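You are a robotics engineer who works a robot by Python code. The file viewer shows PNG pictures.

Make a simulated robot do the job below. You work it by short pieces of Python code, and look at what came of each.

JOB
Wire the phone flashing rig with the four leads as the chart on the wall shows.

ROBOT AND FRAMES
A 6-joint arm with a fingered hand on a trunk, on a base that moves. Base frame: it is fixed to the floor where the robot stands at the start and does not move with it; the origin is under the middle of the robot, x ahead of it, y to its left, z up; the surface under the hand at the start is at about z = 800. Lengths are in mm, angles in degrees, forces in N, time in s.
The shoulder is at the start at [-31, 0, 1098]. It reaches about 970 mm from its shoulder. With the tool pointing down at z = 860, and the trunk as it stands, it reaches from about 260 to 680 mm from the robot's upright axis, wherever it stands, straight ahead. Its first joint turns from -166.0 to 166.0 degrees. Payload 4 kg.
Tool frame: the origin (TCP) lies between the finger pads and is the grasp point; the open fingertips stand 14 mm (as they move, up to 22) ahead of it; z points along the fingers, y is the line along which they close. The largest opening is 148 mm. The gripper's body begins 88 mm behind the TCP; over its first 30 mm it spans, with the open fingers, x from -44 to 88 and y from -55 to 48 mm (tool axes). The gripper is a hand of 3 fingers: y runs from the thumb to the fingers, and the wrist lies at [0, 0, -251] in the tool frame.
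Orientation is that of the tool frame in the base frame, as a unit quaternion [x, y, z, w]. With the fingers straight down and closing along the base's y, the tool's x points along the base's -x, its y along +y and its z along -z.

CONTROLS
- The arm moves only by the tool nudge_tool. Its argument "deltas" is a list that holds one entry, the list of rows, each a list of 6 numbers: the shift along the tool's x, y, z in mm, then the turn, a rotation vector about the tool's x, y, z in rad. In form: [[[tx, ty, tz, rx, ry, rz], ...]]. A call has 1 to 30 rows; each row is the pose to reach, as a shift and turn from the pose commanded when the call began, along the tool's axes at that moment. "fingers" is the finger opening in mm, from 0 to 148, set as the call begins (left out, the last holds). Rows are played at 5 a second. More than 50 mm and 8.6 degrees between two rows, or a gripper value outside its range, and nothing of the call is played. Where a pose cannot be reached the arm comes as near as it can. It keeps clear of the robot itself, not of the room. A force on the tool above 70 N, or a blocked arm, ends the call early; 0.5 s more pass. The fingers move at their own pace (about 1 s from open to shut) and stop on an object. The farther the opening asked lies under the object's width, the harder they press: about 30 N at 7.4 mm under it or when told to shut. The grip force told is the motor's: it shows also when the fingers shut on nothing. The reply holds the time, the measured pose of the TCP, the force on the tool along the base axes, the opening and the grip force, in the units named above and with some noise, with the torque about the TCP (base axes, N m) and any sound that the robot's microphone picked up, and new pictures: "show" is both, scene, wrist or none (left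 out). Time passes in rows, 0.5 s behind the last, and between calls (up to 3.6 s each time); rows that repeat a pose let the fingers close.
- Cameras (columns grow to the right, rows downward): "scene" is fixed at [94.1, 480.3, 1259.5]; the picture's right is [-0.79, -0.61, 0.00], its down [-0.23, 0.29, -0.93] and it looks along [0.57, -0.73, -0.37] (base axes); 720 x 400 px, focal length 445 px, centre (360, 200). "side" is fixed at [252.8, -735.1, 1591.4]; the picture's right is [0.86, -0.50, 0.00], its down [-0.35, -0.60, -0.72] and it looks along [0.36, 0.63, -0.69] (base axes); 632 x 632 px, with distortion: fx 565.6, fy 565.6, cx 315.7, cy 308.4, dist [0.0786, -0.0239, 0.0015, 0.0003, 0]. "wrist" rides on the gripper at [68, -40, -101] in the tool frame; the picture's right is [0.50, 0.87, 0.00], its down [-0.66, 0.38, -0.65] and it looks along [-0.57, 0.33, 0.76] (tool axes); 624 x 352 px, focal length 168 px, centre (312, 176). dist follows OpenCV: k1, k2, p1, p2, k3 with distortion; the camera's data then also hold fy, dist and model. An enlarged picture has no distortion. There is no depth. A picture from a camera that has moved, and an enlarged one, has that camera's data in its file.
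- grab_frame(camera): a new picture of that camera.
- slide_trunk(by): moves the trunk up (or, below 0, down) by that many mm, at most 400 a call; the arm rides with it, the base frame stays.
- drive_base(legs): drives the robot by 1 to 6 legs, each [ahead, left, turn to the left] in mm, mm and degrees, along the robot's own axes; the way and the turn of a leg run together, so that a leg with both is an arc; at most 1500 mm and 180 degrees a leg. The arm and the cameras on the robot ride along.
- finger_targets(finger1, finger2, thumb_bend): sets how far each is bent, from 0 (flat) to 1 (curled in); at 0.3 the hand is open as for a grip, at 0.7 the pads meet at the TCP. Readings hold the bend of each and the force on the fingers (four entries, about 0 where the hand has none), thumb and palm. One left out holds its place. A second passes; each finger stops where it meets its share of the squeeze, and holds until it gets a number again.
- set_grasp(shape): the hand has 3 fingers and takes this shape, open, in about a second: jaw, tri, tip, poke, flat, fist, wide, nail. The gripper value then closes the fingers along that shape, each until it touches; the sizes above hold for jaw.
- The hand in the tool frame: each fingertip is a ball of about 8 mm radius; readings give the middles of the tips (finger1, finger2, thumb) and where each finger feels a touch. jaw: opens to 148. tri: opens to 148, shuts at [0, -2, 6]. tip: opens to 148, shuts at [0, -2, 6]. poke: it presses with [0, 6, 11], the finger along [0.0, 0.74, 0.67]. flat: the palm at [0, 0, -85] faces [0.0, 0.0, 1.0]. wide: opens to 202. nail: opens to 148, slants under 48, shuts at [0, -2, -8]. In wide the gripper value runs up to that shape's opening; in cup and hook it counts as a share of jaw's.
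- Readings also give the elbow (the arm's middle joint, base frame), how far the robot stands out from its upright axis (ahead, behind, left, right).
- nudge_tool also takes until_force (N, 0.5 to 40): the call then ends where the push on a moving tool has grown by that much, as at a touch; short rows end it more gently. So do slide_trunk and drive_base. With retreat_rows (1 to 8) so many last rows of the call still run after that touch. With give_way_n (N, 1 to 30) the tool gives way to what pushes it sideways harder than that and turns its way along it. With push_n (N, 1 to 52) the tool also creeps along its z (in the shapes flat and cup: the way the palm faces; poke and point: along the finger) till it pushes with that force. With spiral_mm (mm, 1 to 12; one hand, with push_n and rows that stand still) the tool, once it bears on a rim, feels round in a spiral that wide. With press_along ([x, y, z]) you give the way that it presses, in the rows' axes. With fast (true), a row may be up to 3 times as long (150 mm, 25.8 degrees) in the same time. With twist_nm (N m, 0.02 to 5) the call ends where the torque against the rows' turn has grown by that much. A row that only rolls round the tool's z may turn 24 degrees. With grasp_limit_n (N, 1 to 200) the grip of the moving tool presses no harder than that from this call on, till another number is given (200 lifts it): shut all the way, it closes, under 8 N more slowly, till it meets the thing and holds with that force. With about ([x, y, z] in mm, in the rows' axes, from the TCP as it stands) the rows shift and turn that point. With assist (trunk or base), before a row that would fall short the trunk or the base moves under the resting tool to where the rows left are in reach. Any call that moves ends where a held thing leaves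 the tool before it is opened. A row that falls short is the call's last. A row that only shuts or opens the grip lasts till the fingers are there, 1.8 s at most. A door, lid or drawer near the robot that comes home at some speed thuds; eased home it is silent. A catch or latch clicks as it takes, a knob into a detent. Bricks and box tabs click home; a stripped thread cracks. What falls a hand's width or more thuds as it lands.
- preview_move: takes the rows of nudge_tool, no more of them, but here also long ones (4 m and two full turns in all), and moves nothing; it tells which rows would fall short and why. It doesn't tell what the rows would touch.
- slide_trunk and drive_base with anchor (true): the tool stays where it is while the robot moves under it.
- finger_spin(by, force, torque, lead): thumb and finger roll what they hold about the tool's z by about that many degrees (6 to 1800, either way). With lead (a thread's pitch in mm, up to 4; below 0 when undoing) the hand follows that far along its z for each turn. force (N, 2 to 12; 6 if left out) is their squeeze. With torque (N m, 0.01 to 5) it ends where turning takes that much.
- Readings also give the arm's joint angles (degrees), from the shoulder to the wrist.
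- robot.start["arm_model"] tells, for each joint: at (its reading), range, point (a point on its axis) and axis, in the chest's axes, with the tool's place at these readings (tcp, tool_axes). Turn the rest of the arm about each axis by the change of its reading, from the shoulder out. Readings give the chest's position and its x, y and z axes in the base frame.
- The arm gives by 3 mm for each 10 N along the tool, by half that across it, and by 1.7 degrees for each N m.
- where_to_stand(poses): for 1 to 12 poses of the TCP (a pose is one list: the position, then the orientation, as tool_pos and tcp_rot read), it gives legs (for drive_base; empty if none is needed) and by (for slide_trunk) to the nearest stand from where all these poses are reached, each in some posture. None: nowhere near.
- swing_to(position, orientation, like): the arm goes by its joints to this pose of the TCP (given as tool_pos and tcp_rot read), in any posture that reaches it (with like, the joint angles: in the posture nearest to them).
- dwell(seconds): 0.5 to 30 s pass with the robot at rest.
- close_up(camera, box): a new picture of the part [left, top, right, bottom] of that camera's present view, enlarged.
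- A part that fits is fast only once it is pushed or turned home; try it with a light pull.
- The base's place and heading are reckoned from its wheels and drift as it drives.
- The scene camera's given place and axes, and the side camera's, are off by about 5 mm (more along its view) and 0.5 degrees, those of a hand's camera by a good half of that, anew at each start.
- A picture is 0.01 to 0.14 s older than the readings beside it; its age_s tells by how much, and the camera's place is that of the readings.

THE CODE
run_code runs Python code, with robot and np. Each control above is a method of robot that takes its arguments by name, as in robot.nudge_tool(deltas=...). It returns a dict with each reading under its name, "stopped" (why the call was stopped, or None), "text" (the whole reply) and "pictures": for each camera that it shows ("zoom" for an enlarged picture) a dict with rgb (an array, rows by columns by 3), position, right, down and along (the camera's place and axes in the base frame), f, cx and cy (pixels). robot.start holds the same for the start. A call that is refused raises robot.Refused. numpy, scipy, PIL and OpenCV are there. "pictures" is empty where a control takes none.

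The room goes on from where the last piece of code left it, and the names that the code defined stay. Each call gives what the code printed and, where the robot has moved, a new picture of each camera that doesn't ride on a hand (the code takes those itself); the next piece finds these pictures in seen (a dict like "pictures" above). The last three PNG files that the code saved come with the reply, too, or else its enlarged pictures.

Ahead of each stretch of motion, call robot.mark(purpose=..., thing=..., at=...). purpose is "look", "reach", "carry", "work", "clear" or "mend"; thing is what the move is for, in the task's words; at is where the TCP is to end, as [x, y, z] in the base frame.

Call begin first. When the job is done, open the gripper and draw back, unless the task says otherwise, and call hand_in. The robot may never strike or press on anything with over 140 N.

Request:
begin()

```text
The code runs in /workdir/runs/start0.
time: 0.0
tool_pos: [343.6, 34.2, 1102.8]
tcp_rot: [0.0, 1.0, 0.0, 0.0]
ft_force: [-0.7, -0.2, 0.7]
wrist_torque: [-0.03, 0.01, 0.01]
gripper_width: 147.7
finger_force: 0.1
shape: jaw
bend: [0.3, 0.3, 0.3]
finger forces: [0.0, 0.0, 0.0, 0.0, 0.1, 0.1]
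fingertips: [[70.5, 41.3, 6.0], [-70.3, 41.3, 5.8], [0.0, -81.8, 6.1]]
joint angles: [-5.9, -7.2, 0.0, 114.3, -1.0, 64.0, -83.7]
elbow: [17.0, -2.9, 1472.5]
trunk travel left (down, up): [-250.0, 67.0]
robot x, y, heading: [1.5, 1.9, -0.0]
stands out: [427.0, 293.0, 357.0, 260.0]
chest position: [-60.0, 0.6, 1102.4]
chest axes: [[0.988, 0.0, -0.1542], [0.0, 1.0, 0.0], [0.1542, 0.0, 0.988]]
at 0 s; pictures: scene, side
```

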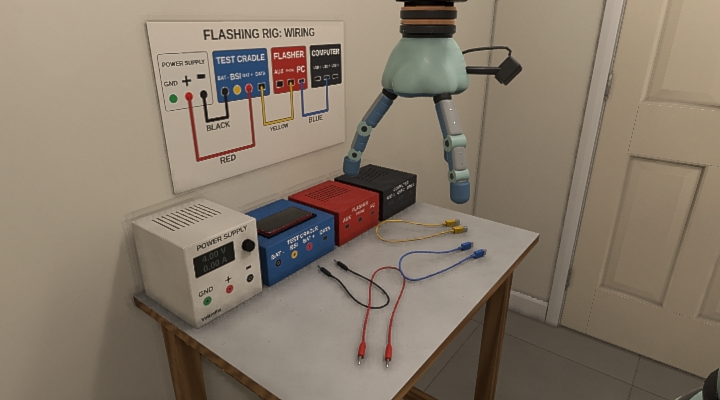

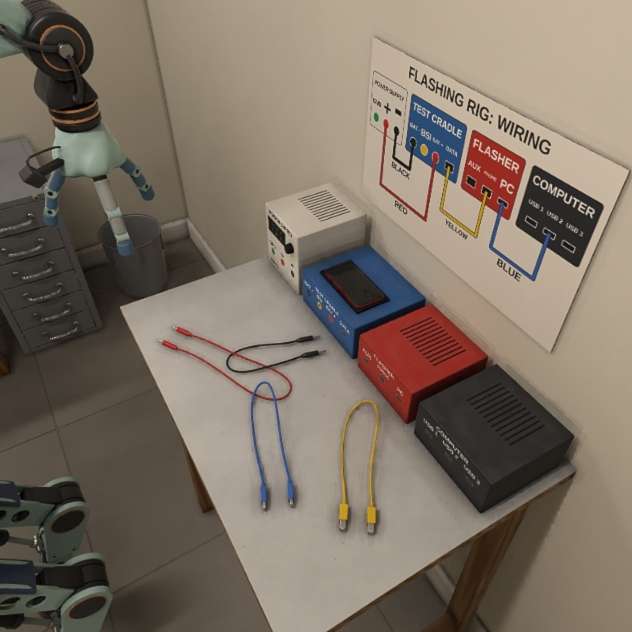

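```python
from PIL import Image
import json
print({k:(v if k!='pictures' else list(v.keys())) for k,v in robot.start.items() if k not in('text',)})
for k,v in robot.start['pictures'].items():
    print(k,{a:b for a,b in v.items() if a!='rgb'})
def save(p,name):
    Image.fromarray(np.asarray(p['rgb']).astype(np.uint8)).save(name)
r=robot.close_up(camera='scene',box=[140,10,360,200]); save(r['pictures']['zoom'],'a.png'); print({a:b for a,b in r['pictures']['zoom'].items() if a!='rgb'}, r['pictures']['zoom']['rgb'].shape)
r=robot.close_up(camera='side',box=[350,30,632,312]); save(r['pictures']['zoom'],'b.png')
r=robot.close_up(camera='scene',box=[180,160,430,330]); save(r['pictures']['zoom'],'c.png')
```

```text
{'stopped': None, 'time': 0.0, 'tool_pos': [343.6, 34.2, 1102.8], 'tcp_rot': [0.0, 1.0, 0.0, 0.0], 'ft_force': [-0.7, -0.2, 0.7], 'wrist_torque': [-0.03, 0.01, 0.01], 'gripper_width': 147.7, 'finger_force': 0.1, 'shape': 'jaw', 'bend': [0.3, 0.3, 0.3], 'finger forces': [0.0, 0.0, 0.0, 0.0, 0.1, 0.1], 'fingertips': [[70.5, 41.3, 6.0], [-70.3, 41.3, 5.8], [0.0, -81.8, 6.1]], 'joint angles': [-5.9, -7.2, 0.0, 114.3, -1.0, 64.0, -83.7], 'elbow': [17.0, -2.9, 1472.5], 'trunk travel left (down, up)': [-250.0, 67.0], 'robot x, y, heading': [1.5, 1.9, -0.0], 'stands out': [427.0, 293.0, 357.0, 260.0], 'chest position': [-60.0, 0.6, 1102.4], 'chest axes': [[0.988, 0.0, -0.1542], [0.0, 1.0, 0.0], [0.1542, 0.0, 0.988]], 'pictures': ['scene', 'wrist', 'side'], 'arm_model': {'at': [-5.9, -7.16, 0.0, 114.33, -1.01, 64.01, -83.73], 'range': [[-164.0, 164.0], [-84.0, 118.0], [0.0, 0.0], [2.0, 147.0], [-164.0, 164.0], [-115.0, 115.0], [-172.0, 172.0]], 'point': [[30.0, 0.0, -167.5], [30.0, 0.0, 0.0], [16.1, -1.4, 111.4], [21.1, -0.9, 376.2], [137.4, 11.1, 379.9], [360.7, 34.2, 310.5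], [371.5, 34.2, 241.4]], 'axis': [[0.0, 0.0, -1.0], [-0.1028, 0.9947, 0.0], [0.0, 0.0, 0.0], [-0.1028, 0.9947, 0.0], [0.9504, 0.0982, -0.2952], [-0.1079, 0.994, -0.0168], [0.1542, 0.0001, -0.988]], 'slides': [False, False, False, False, False, False, False], 'tcp': [399.4, 34.2, 62.8], 'tool_axes': [[-0.988, 0.0, -0.1542], [0.0, 1.0, 0.0001], [0.1542, 0.0001, -0.988]]}}
scene {'position': array([  94.1,  480.3, 1259.5]), 'right': array([-0.7906, -0.6123,  0.    ]), 'down': array([-0.2281,  0.2945, -0.928 ]), 'along': array([ 0.5683, -0.7337, -0.3725]), 'f': 445.4, 'cx': 360.0, 'cy': 200.0, 'age_s': 0.055}
wrist {'position': array([ 275.5,   -6.4, 1204.3]), 'right': array([-4.999e-01,  8.661e-01, -7.000e-04]), 'down': array([0.6559, 0.3791, 0.6527]), 'along': array([ 0.5656,  0.3258, -0.7576]), 'f': 168.5, 'cx': 312.0, 'cy': 176.0, 'age_s': 0.03}
side {'position': array([ 252.8, -735.1, 1591.4]), 'right': array([ 0.8643, -0.503 ,  0.    ]), 'down': array([-0.3466, -0.5955, -0.7247]), 'along': array([ 0.3645,  0.6264, -0.689 ]), 'f': 565.6, 'cx': 315.7, 'cy': 308.4, 'fy': 565.6, 'dist': array([ 0.0786, -0.0239,  0.0015,  0.0003,  0.    ]), 'model': 'radial', 'age_s': 0.044}
{'position': array([  94.1,  480.3, 1259.5]), 'right': array([-0.7906, -0.6123,  0.    ]), 'down': array([-0.2281,  0.2945, -0.928 ]), 'along': array([ 0.5683, -0.7337, -0.3725]), 'f': 937.6, 'cx': 591.6, 'cy': 400.0, 'age_s': 0.055} (400, 720, 3)
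at 0 s; pictures: a.png, b.png, c.png
```

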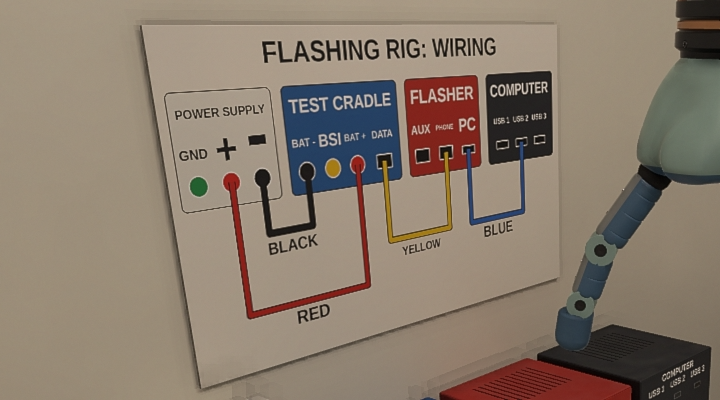

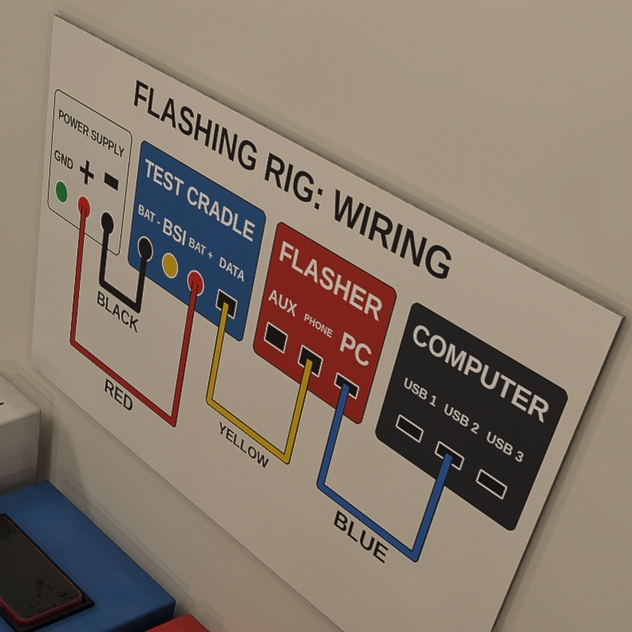

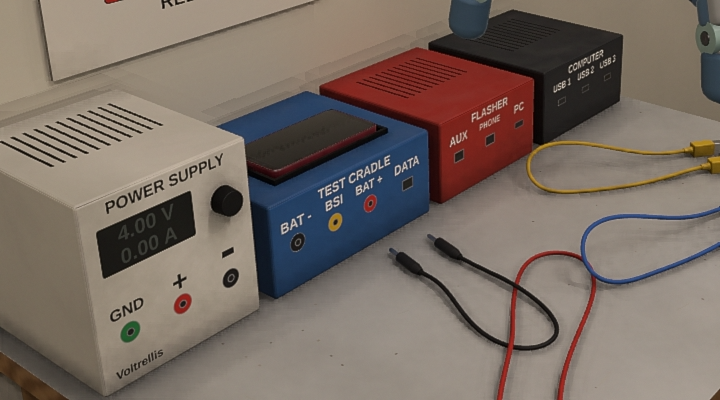

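```python
Z={}
def zoom(cam,box,name):
    r=robot.close_up(camera=cam,box=box); p=r['pictures']['zoom']; Z[name]=p; save(p,name+'.png'); return p
zoom('side',[245,440,395,590],'s_usb')
zoom('side',[145,275,345,475],'s_ban')
w=robot.grab_frame(camera='wrist')['pictures']['wrist']; Z['w0']=w; save(w,'w0.png')
```

```text
at 0 s; pictures: s_usb.png, s_ban.png, w0.png
```

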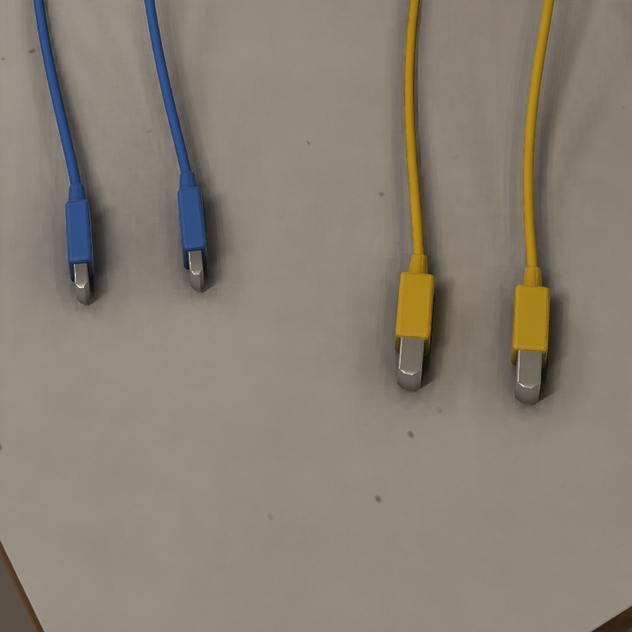

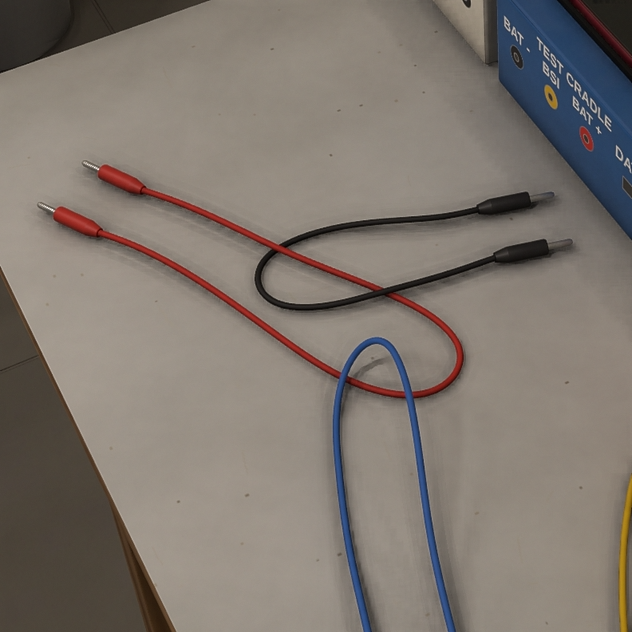

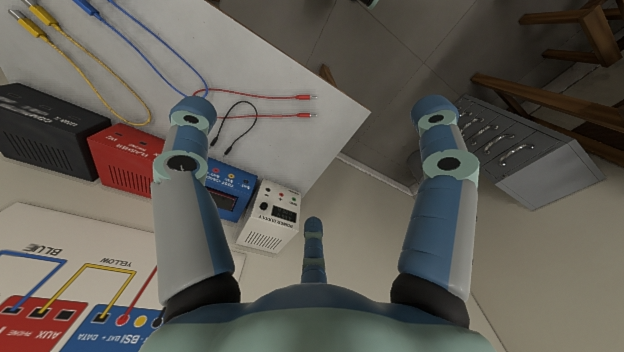

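```python
zoom('side',[225,450,330,555],'s_blue')
zoom('side',[305,465,410,570],'s_yel')
zoom('scene',[400,205,520,272],'c_usb')
```

```text
at 0 s; pictures: s_blue.png, s_yel.png, c_usb.png
```

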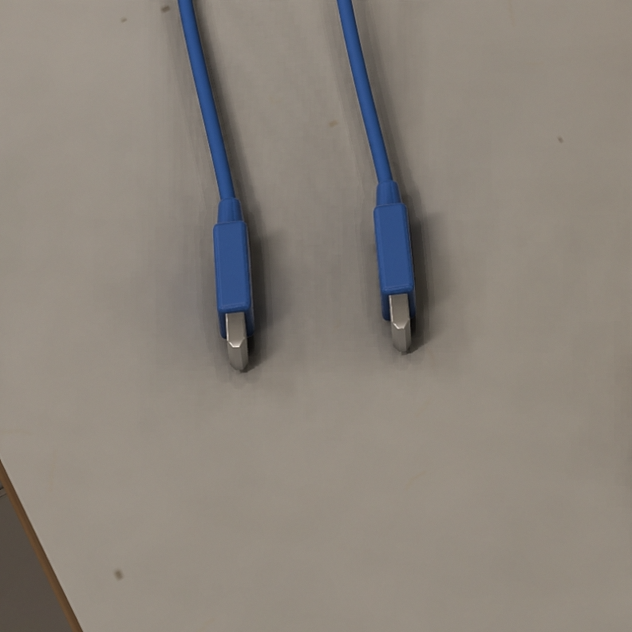

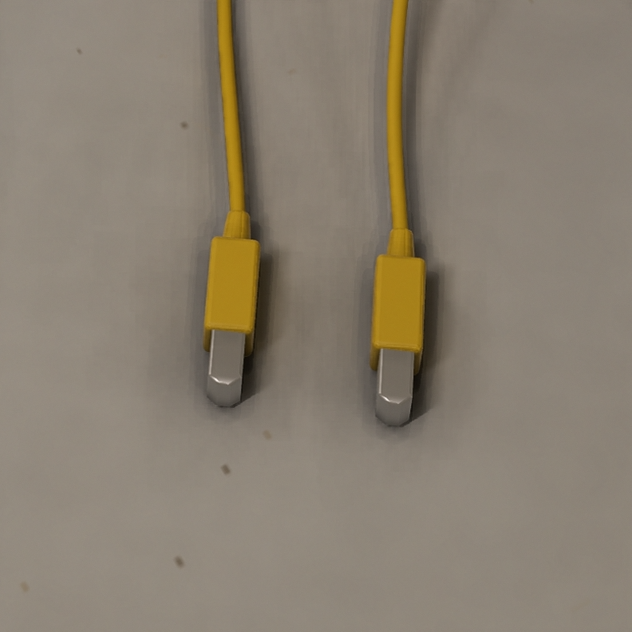

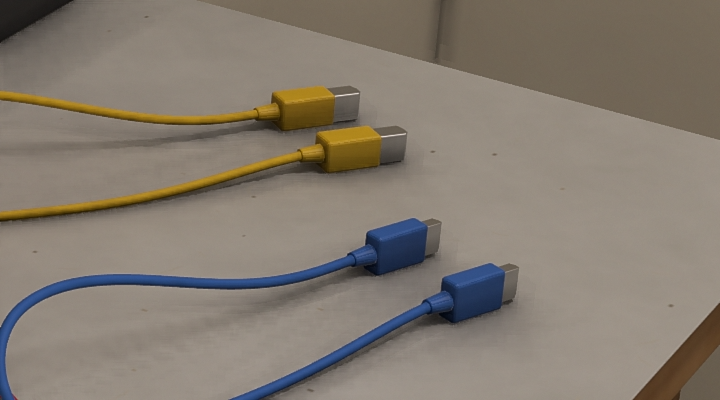

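```python
zoom('scene',[320,175,440,242],'c_sock1')
zoom('scene',[250,215,370,282],'c_sock2')
zoom('scene',[175,250,295,317],'c_sock3')
```

```text
at 0 s; pictures: c_sock1.png, c_sock2.png, c_sock3.png
```

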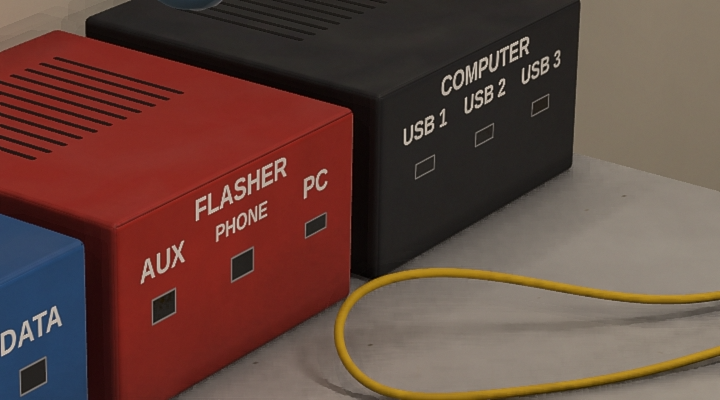

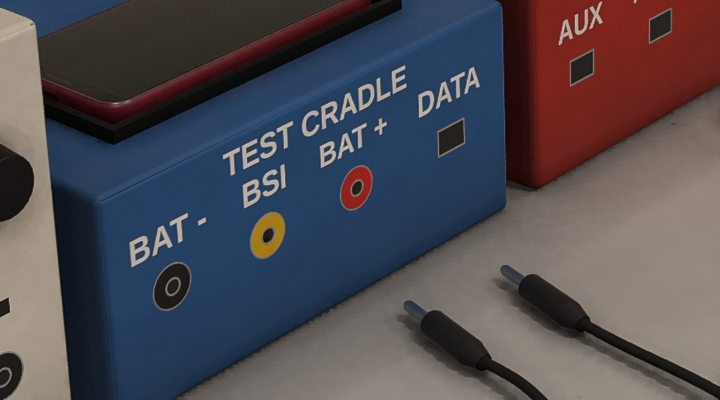

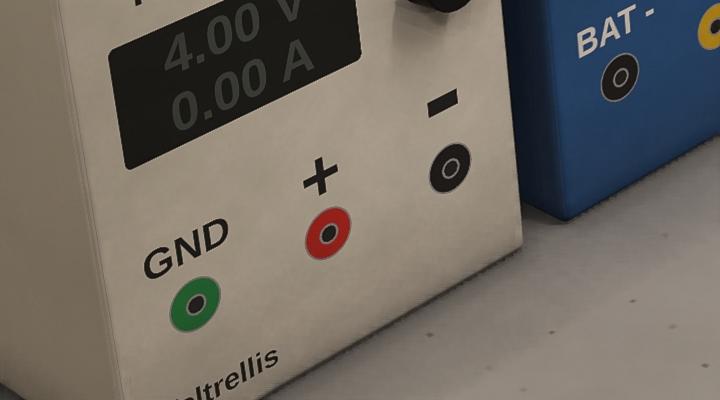

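```python
zoom('side',[395,405,500,510],'s_sock1')
zoom('side',[325,310,430,415],'s_sock2')
zoom('side',[255,225,360,330],'s_sock3')
```

```text
at 0 s; pictures: s_sock1.png, s_sock2.png, s_sock3.png
```

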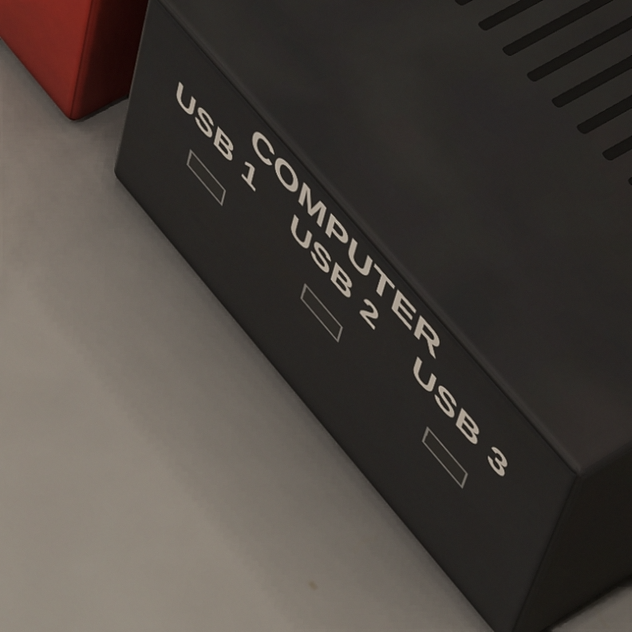

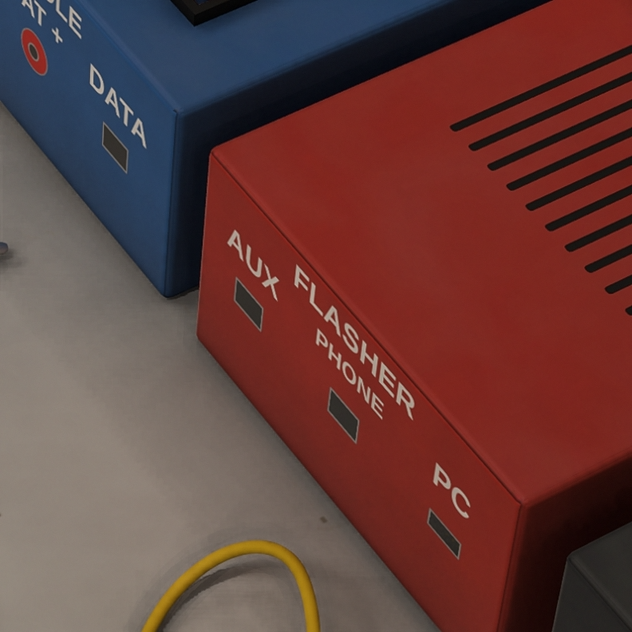

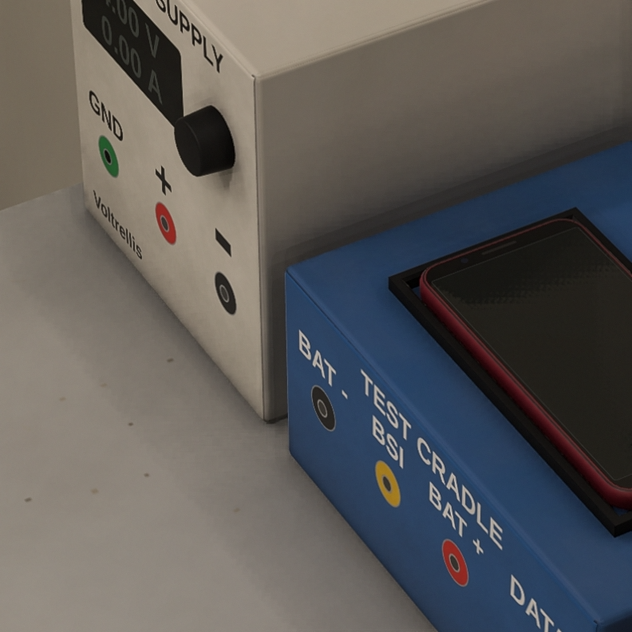

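```python
np.set_printoptions(precision=1,suppress=True,linewidth=160)
def ray(p,uv):
    if isinstance(p,str): p=Z[p]
    d=np.array(p['right'])*(uv[0]-p['cx'])/p['f']+np.array(p['down'])*(uv[1]-p['cy'])/p.get('fy',p['f'])+np.array(p['along'])
    return np.array(p['position'],float),d/np.linalg.norm(d)
def tri(*obs):
    A=np.zeros((3,3));b=np.zeros(3);rs=[]
    for p,uv in obs:
        o,d=ray(p,uv);M=np.eye(3)-np.outer(d,d);A+=M;b+=M@o;rs.append((o,M))
    x=np.linalg.solve(A,b)
    return x,[float(np.linalg.norm(M@(x-o))) for o,M in rs]
def proj(p,X):
    if isinstance(p,str): p=Z[p]
    v=np.array(X,float)-p['position'];z=v@p['along']
    return np.array([p['cx']+p['f']*(v@p['right'])/z,p['cy']+p.get('fy',p['f'])*(v@p['down'])/z])
def onz(p,uv,z):
    o,d=ray(p,uv);return o+d*(z-o[2])/d[2]
SO={'GND':(('c_sock3',(196,304)),('s_sock3',(108,156))),
'+':(('c_sock3',(329,233)),('s_sock3',(165,223))),
'-':(('c_sock3',(450,167.5)),('s_sock3',(225,293))),
'BAT-':(('c_sock2',(172,286)),('s_sock3',(322.5,408))),
'BSI':(('c_sock2',(268,235)),('s_sock3',(387,483))),
'BAT+':(('c_sock2',(357,187.5)),('s_sock3',(455,563))),
'DATA':(('c_sock2',(451.5,138)),('s_sock2',(115,147.5))),
'AUX':(('c_sock1',(164,306)),('s_sock2',(248.5,304))),
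'PHONE':(('c_sock1',(242.5,265)),('s_sock2',(343.5,415))),
'PC':(('c_sock1',(316,225)),('s_sock2',(444,533))),
'USB1':(('c_sock1',(425,167)),('s_sock1',(206,177.5))),
'USB2':(('c_sock1',(484.5,135)),('s_sock1',(321.5,313))),
'USB3':(('c_sock1',(540.5,104.5)),('s_sock1',(445,457)))}
for k,v in SO.items(): print(k,*tri(*v))
for k in Z: print(k,Z[k]['f'],Z[k]['cx'],Z[k]['cy'],Z[k]['rgb'].shape, [x for x in Z[k] if x not in ('rgb','position','right','down','along','f','cx','cy')])
zoom('scene',[310,330,430,397],'c_red')
zoom('side',[140,285,245,390],'s_red')
zoom('side',[245,295,350,400],'s_blk')
```

```text
GND [661.5 150.6 839.4] [0.08136193348970822, 0.08136193348967397]
+ [661.6 106.9 839.2] [0.19248646999969066, 0.19248646999960814]
- [662.   63.2 839. ] [0.40569733270556657, 0.4056973327055551]
BAT- [662.1  -4.2 838.6] [0.6045349804102937, 0.6045349804105271]
BSI [662.2 -46.1 838.5] [0.5600972518157374, 0.5600972518155449]
BAT+ [662.4 -88.2 838.2] [0.7224639158411313, 0.7224639158410878]
DATA [ 662.4 -135.9  837.8] [0.7756322544700589, 0.7756322544700351]
AUX [ 662.7 -208.8  837.7] [1.1052585043350984, 1.1052585043350238]
PHONE [ 663.  -256.7  837.2] [1.0775222178050614, 1.0775222178053205]
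PC [ 663.  -304.7  837.3] [1.2655240468925537, 1.2655240468927142]
USB1 [ 663.3 -382.6  836.8] [1.513703552692538, 1.5137035526926643]
USB2 [ 663.4 -428.8  836.7] [1.6466216008078405, 1.6466216008078831]
USB3 [ 663.5 -474.8  836.8] [1.75213999768346, 1.7521399976833498]
s_usb 2396.9 297.9 -546.2 (632, 632, 3) ['age_s']
s_ban 1797.7 538.9 106.3 (632, 632, 3) ['age_s']
w0 168.5 312.0 176.0 (352, 624, 3) ['age_s']
s_blue 3427.2 545.7 -845.4 (632, 632, 3) ['age_s']
s_yel 3435.1 64.5 -936.2 (632, 632, 3) ['age_s']
c_usb 2659.0 -237.0 -29.9 (400, 720, 3) ['age_s']
c_sock1 2659.0 240.6 149.3 (400, 720, 3) ['age_s']
c_sock2 2659.0 658.5 -89.6 (400, 720, 3) ['age_s']
c_sock3 2659.0 1106.3 -298.5 (400, 720, 3) ['age_s']
s_sock1 3437.9 -476.2 -579.4 (632, 632, 3) ['age_s']
s_sock2 3416.8 -56.1 -9.8 (632, 632, 3) ['age_s']
s_sock3 3406.4 365.2 501.7 (632, 632, 3) ['age_s']
at 0 s; pictures: c_red.png, s_red.png, s_blk.png
```

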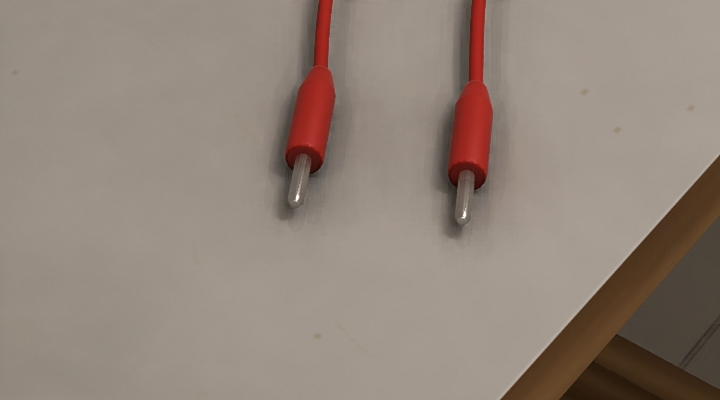

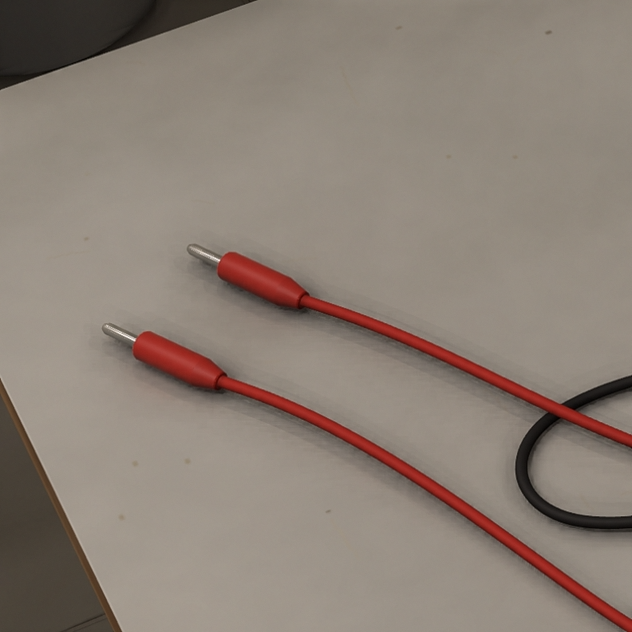

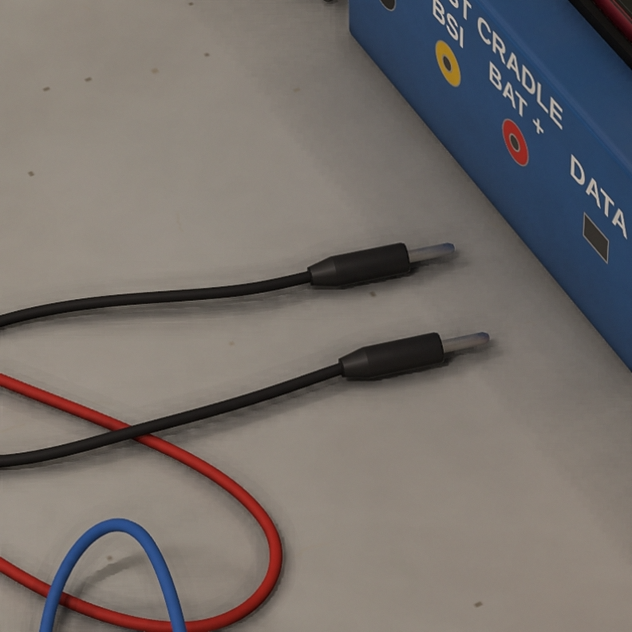

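```python
PL={
'redA_tip':(('c_red',(295,205)),('s_red',(188,248))),
'redA_front':(('c_red',(304,157)),('s_red',(222,264))),
'redA_back':(('c_red',(321,69)),('s_red',(304,300))),
'redB_tip':(('c_red',(463,222)),('s_red',(103,327))),
'redB_front':(('c_red',(467,174)),('s_red',(138,343))),
'redB_back':(('c_red',(477,83)),('s_red',(223,381))),
'blkA_tip':(('c_sock2',(405,303)),('s_blk',(455,248))),
'blkA_front':(('c_sock2',(428,320)),('s_blk',(408,256))),
'blkA_back':(('c_sock2',(486,363)),('s_blk',(309,276))),
'blkB_tip':(('c_sock2',(502,268)),('s_blk',(490,338))),
'blkB_front':(('c_sock2',(526,283)),('s_blk',(441,346))),
'blkB_back':(('c_sock2',(585,324)),('s_blk',(341,368))),
'yelA_back':(('c_usb',(302,155)),('s_yel',(238,213))),
'yelB_back':(('c_usb',(256,113)),('s_yel',(401,231))),
'bluA_back':(('c_usb',(425,306)),('s_blue',(228,201))),
'bluB_back':(('c_usb',(350,260)),('s_blue',(386,184))),
}
PP={}
for k,v in PL.items(): 
    PP[k],e=tri(*v);print(k,PP[k],np.array(e))
def crop(name,box,s,out):
    im=Image.fromarray(Z[name]['rgb'].astype(np.uint8)).crop(box);im=im.resize((im.width*s,im.height*s),Image.BICUBIC);im.save(out)
crop('c_usb',(240,70,540,340),3,'a.png')
crop('s_blue',(190,170,440,390),4,'b.png')
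crop('s_yel',(190,190,440,440),4,'c.png')
```

```text
redA_tip [403.   81.5 802.2] [1.5 1.5]
redA_front [410.2  68.2 803.3] [1.9 1.9]
redA_back [427.   39.7 803.1] [1.6 1.6]
redB_tip [367.7  61.4 802.2] [1.7 1.7]
redB_front [375.2  48.3 803.2] [2. 2.]
redB_back [392.4  19.4 803. ] [1.6 1.6]
blkA_tip [641.2 -87.6 801.1] [1.1 1.1]
blkA_front [626.5 -83.3 801.7] [1.4 1.4]
blkA_back [594.5 -75.3 801.4] [0.8 0.8]
blkB_tip [ 631.2 -126.1  800.8] [1.2 1.2]
blkB_front [ 616.3 -121.9  801.8] [1.6 1.6]
blkB_back [ 584.5 -114.2  801.2] [1. 1.]
yelA_back [ 502.  -394.2  802.6] [1.7 1.7]
yelB_back [ 534.5 -418.1  802.5] [2.1 2.1]
bluA_back [ 410.  -309.   803.7] [2.7 2.7]
bluB_back [ 446.6 -324.8  803.3] [2.4 2.4]
at 0 s; pictures: a.png, b.png, c.png
```

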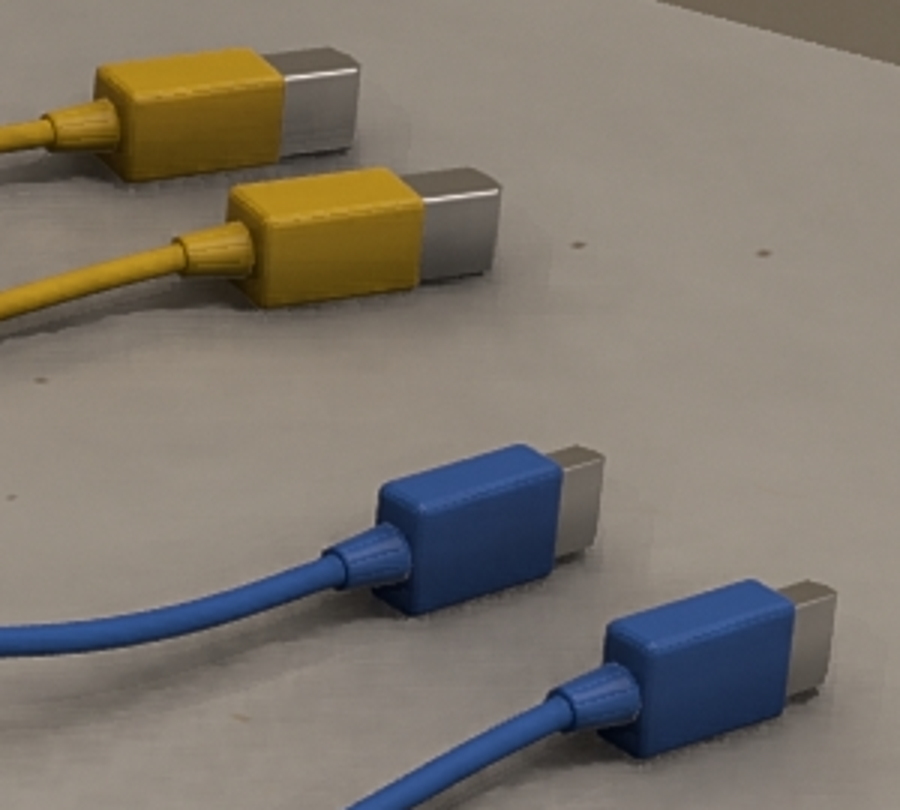

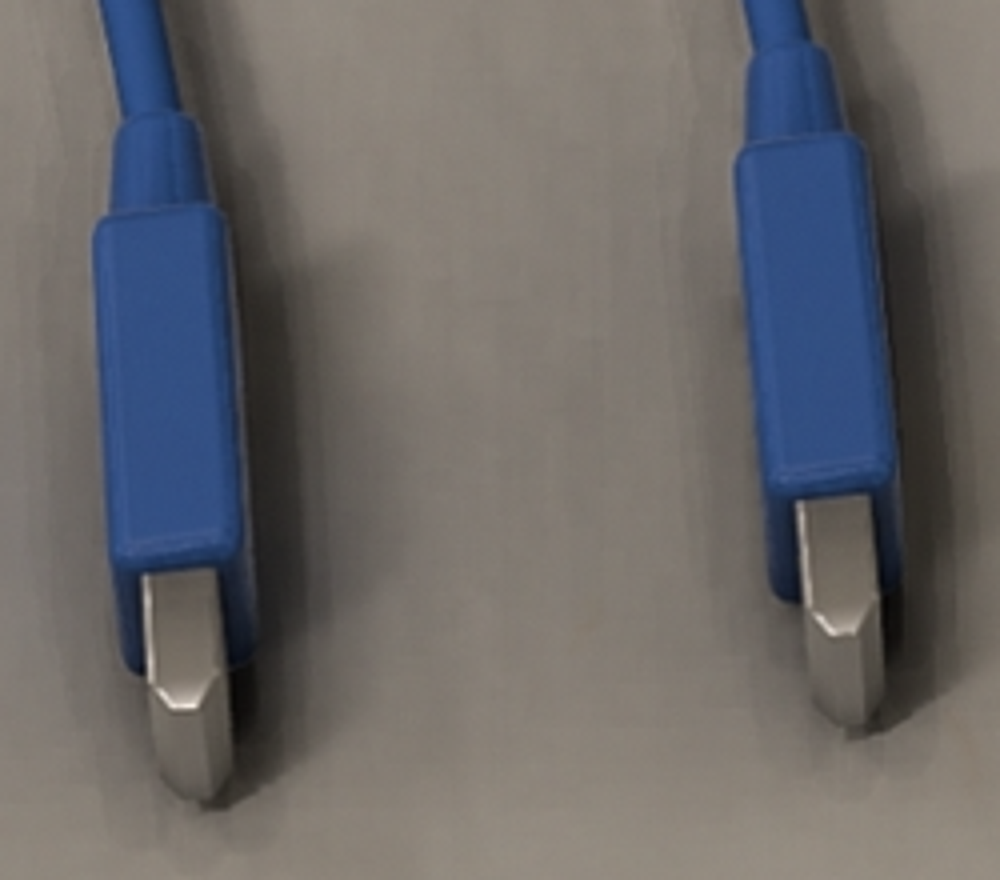

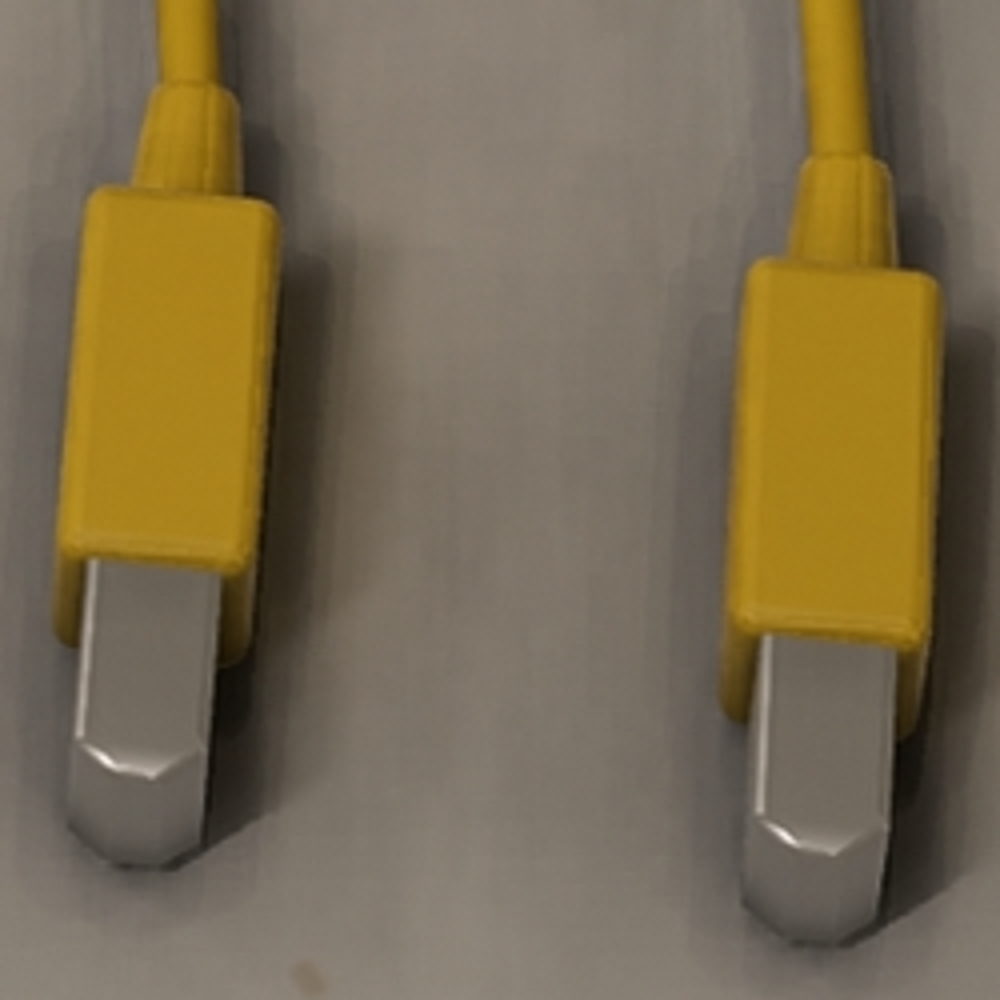

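```python
zoom('scene',[250,0,630,211],'c_hand')
zoom('side',[0,0,270,270],'s_hand')
zoom('wrist',[0,0,208,117],'w0_a')
```

```text
at 0 s; pictures: c_hand.png, s_hand.png, w0_a.png
```

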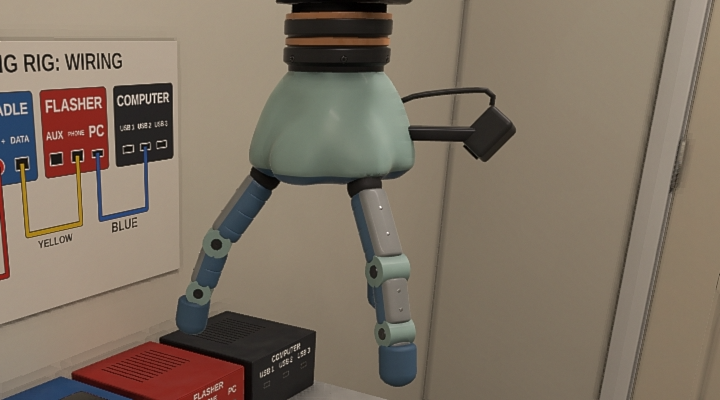

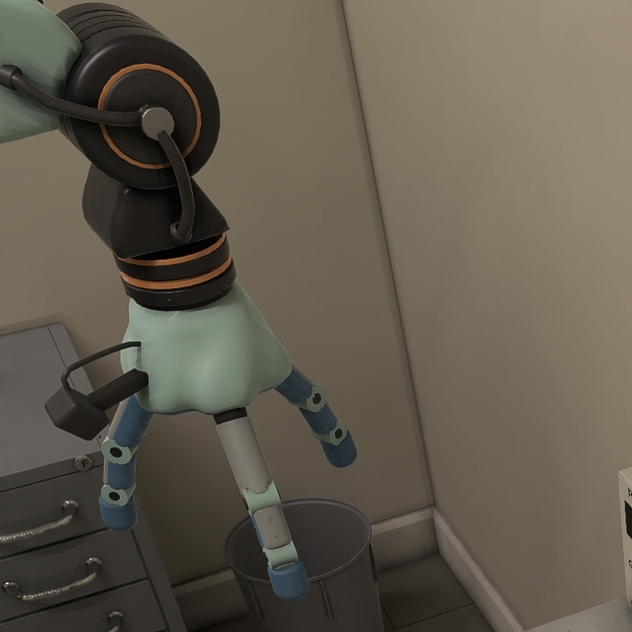

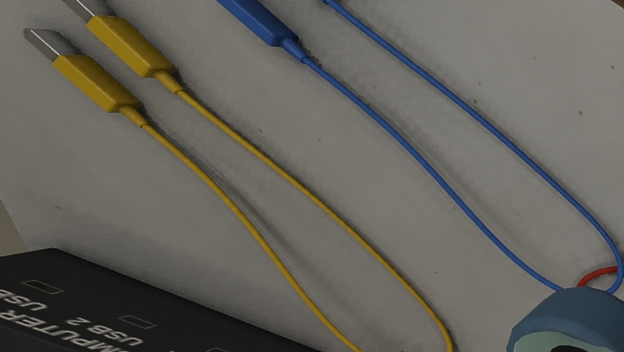

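```python
from scipy.spatial.transform import Rotation as Rot
from PIL import ImageDraw
def TR(r): return np.array(r['tool_pos'],float),Rot.from_quat(r['tcp_rot']).as_matrix()
st=robot.start
t0,R0=TR(st)
tipsW=[t0+R0@np.array(f) for f in st['fingertips']]
print(tipsW)
def overlay(name,pts,out,lines=None,s=1,box=None):
    p=Z[name] if isinstance(name,str) else name
    im=Image.fromarray(p['rgb'].astype(np.uint8))
    o=np.zeros(2)
    if box: im=im.crop(box);o=np.array(box[:2],float)
    im=im.resize((im.width*s,im.height*s),Image.BICUBIC);d=ImageDraw.Draw(im)
    for X in pts:
        rad=None
        if len(X)==4: rad=X[3];X=X[:3]
        u=(proj(p,X)-o)*s
        d.line([u[0]-4,u[1],u[0]+4,u[1]],fill=(0,255,0));d.line([u[0],u[1]-4,u[0],u[1]+4],fill=(0,255,0))
        if rad:
            rr=rad*p['f']/((np.array(X)-p['position'])@p['along'])*s
            d.ellipse([u[0]-rr,u[1]-rr,u[0]+rr,u[1]+rr],outline=(255,0,255))
    for a,b in (lines or []):
        ua=(proj(p,a)-o)*s;ub=(proj(p,b)-o)*s
        d.line([*ua,*ub],fill=(0,255,255))
    im.save(out)
zoom('scene',[325,110,490,210],'c_tips')
zoom('side',[25,130,175,280],'s_tips')
pts=[list(x)+[8] for x in tipsW]+[t0+R0@np.array([0,0,-251]),t0+R0@np.array([0,0,-85]),t0+R0@np.array([0,0,-136])]
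overlay('c_tips',pts,'a.png');overlay('s_tips',pts,'b.png');overlay('s_hand',pts,'c.png')
```

```text
[array([ 273.1,   75.5, 1096.8]), array([ 413.9,   75.5, 1097. ]), array([ 343.6,  -47.6, 1096.7])]
at 0 s; pictures: a.png, b.png, c.png
```

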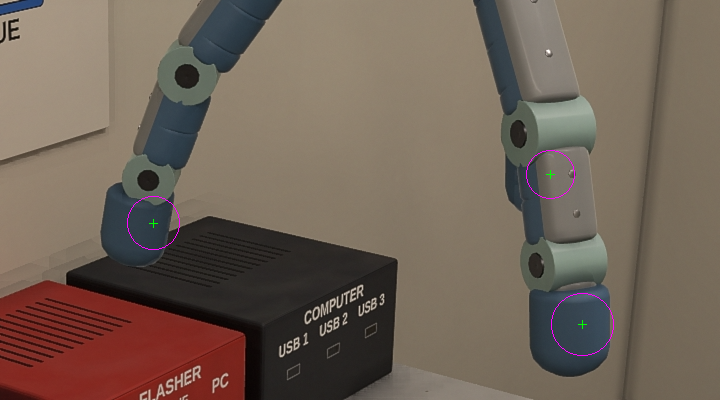

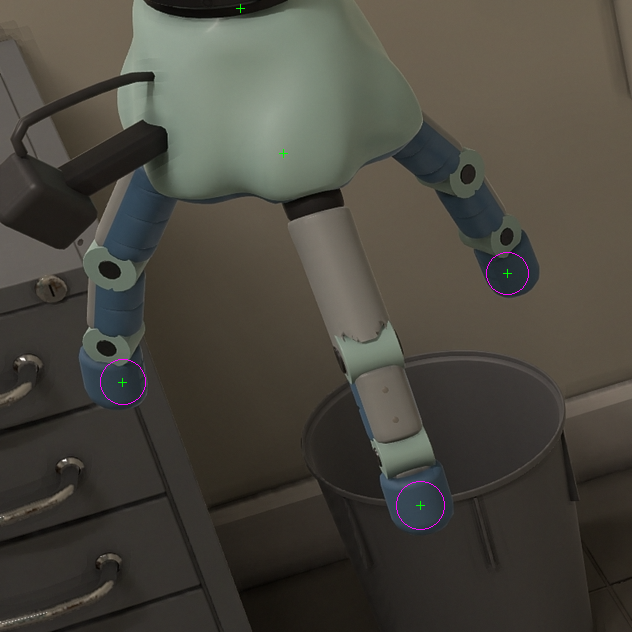

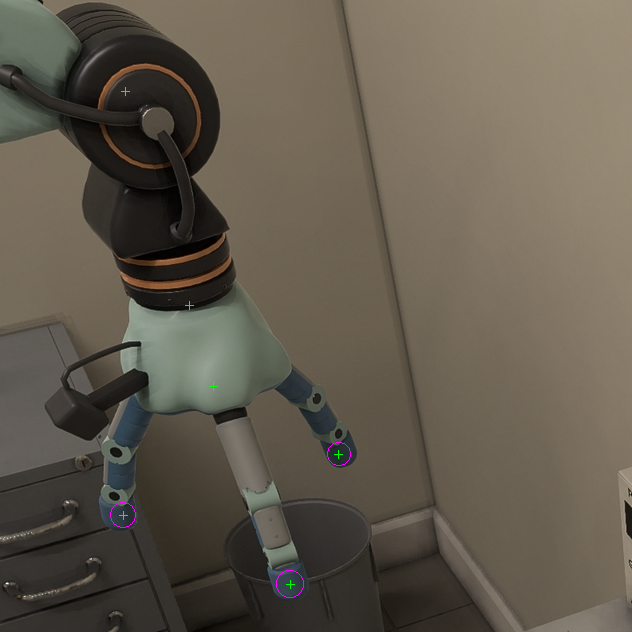

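```python
zoom('wrist',[205,160,309,219],'w0_b')
zoom('wrist',[215,85,325,147],'w0_c')
zoom('wrist',[40,110,160,178],'w0_d')
```

```text
at 0 s; pictures: w0_b.png, w0_c.png, w0_d.png
```

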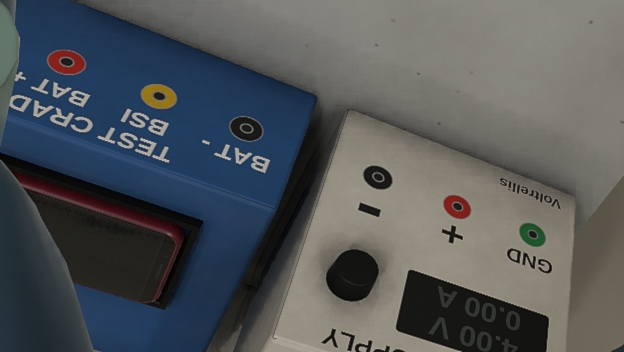

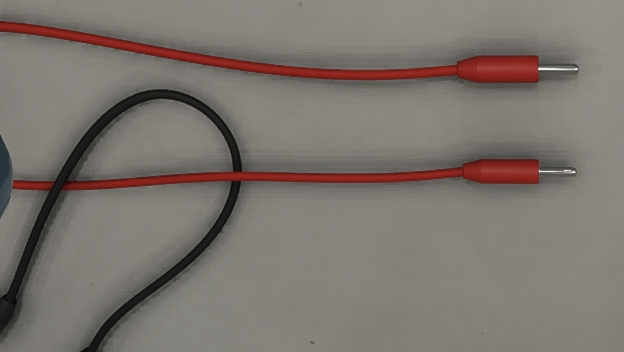

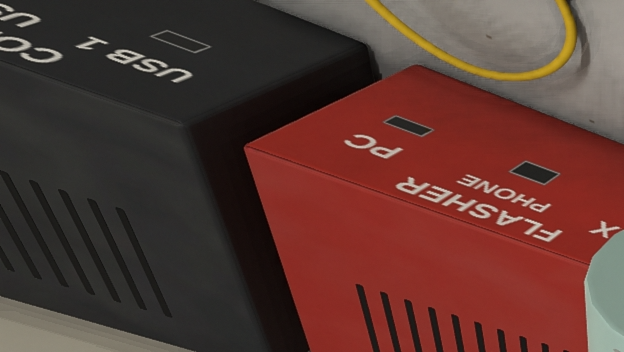

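```python
zoom('wrist',[120,85,300,187],'w0_f2')
zoom('wrist',[350,85,530,187],'w0_f1')
import cv2
def blob(name,uv,rad,thr=None,dark=True):
    p=Z[name] if isinstance(name,str) else name
    g=p['rgb'].astype(float).mean(2);x,y=int(round(uv[0])),int(round(uv[1]))
    x0,y0=max(x-rad,0),max(y-rad,0);s=g[y0:y+rad+1,x0:x+rad+1]
    c=g[y-1:y+2,x-1:x+2].mean()
    if thr is None: thr=(c+np.percentile(s,75))/2 if dark else (c+np.percentile(s,25))/2
    m=(s<thr) if dark else (s>thr)
    n,l=cv2.connectedComponents(m.astype(np.uint8),connectivity=4);k=l[y-y0,x-x0]
    yy,xx=np.nonzero(l==k)
    return np.array([xx.mean()+x0+.5,yy.mean()+y0+.5]),len(xx)
for n,uv,rad in [('c_tips',(187,76),18),('c_tips',(148,180),16),('c_tips',(519,133),18),('c_tips',(536,265),16),('s_tips',(110,270),15),('s_tips',(107,348),13),('s_tips',(467,174),13),('s_tips',(507,237),12)]:
    print(n,uv,blob(n,uv,rad))
```

```text
c_tips (187, 76) (array([187. ,  76.3]), 476)
c_tips (148, 180) (array([148.3, 180.5]), 368)
c_tips (519, 133) (array([518.3, 134.3]), 364)
c_tips (536, 265) (array([536.1, 265.7]), 304)
s_tips (110, 270) (array([109.7, 270. ]), 311)
s_tips (107, 348) (array([106.6, 348.4]), 242)
s_tips (467, 174) (array([467.9, 174.2]), 242)
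s_tips (507, 237) (array([506.7, 236.9]), 188)
at 0 s; pictures: w0_f2.png, w0_f1.png
```

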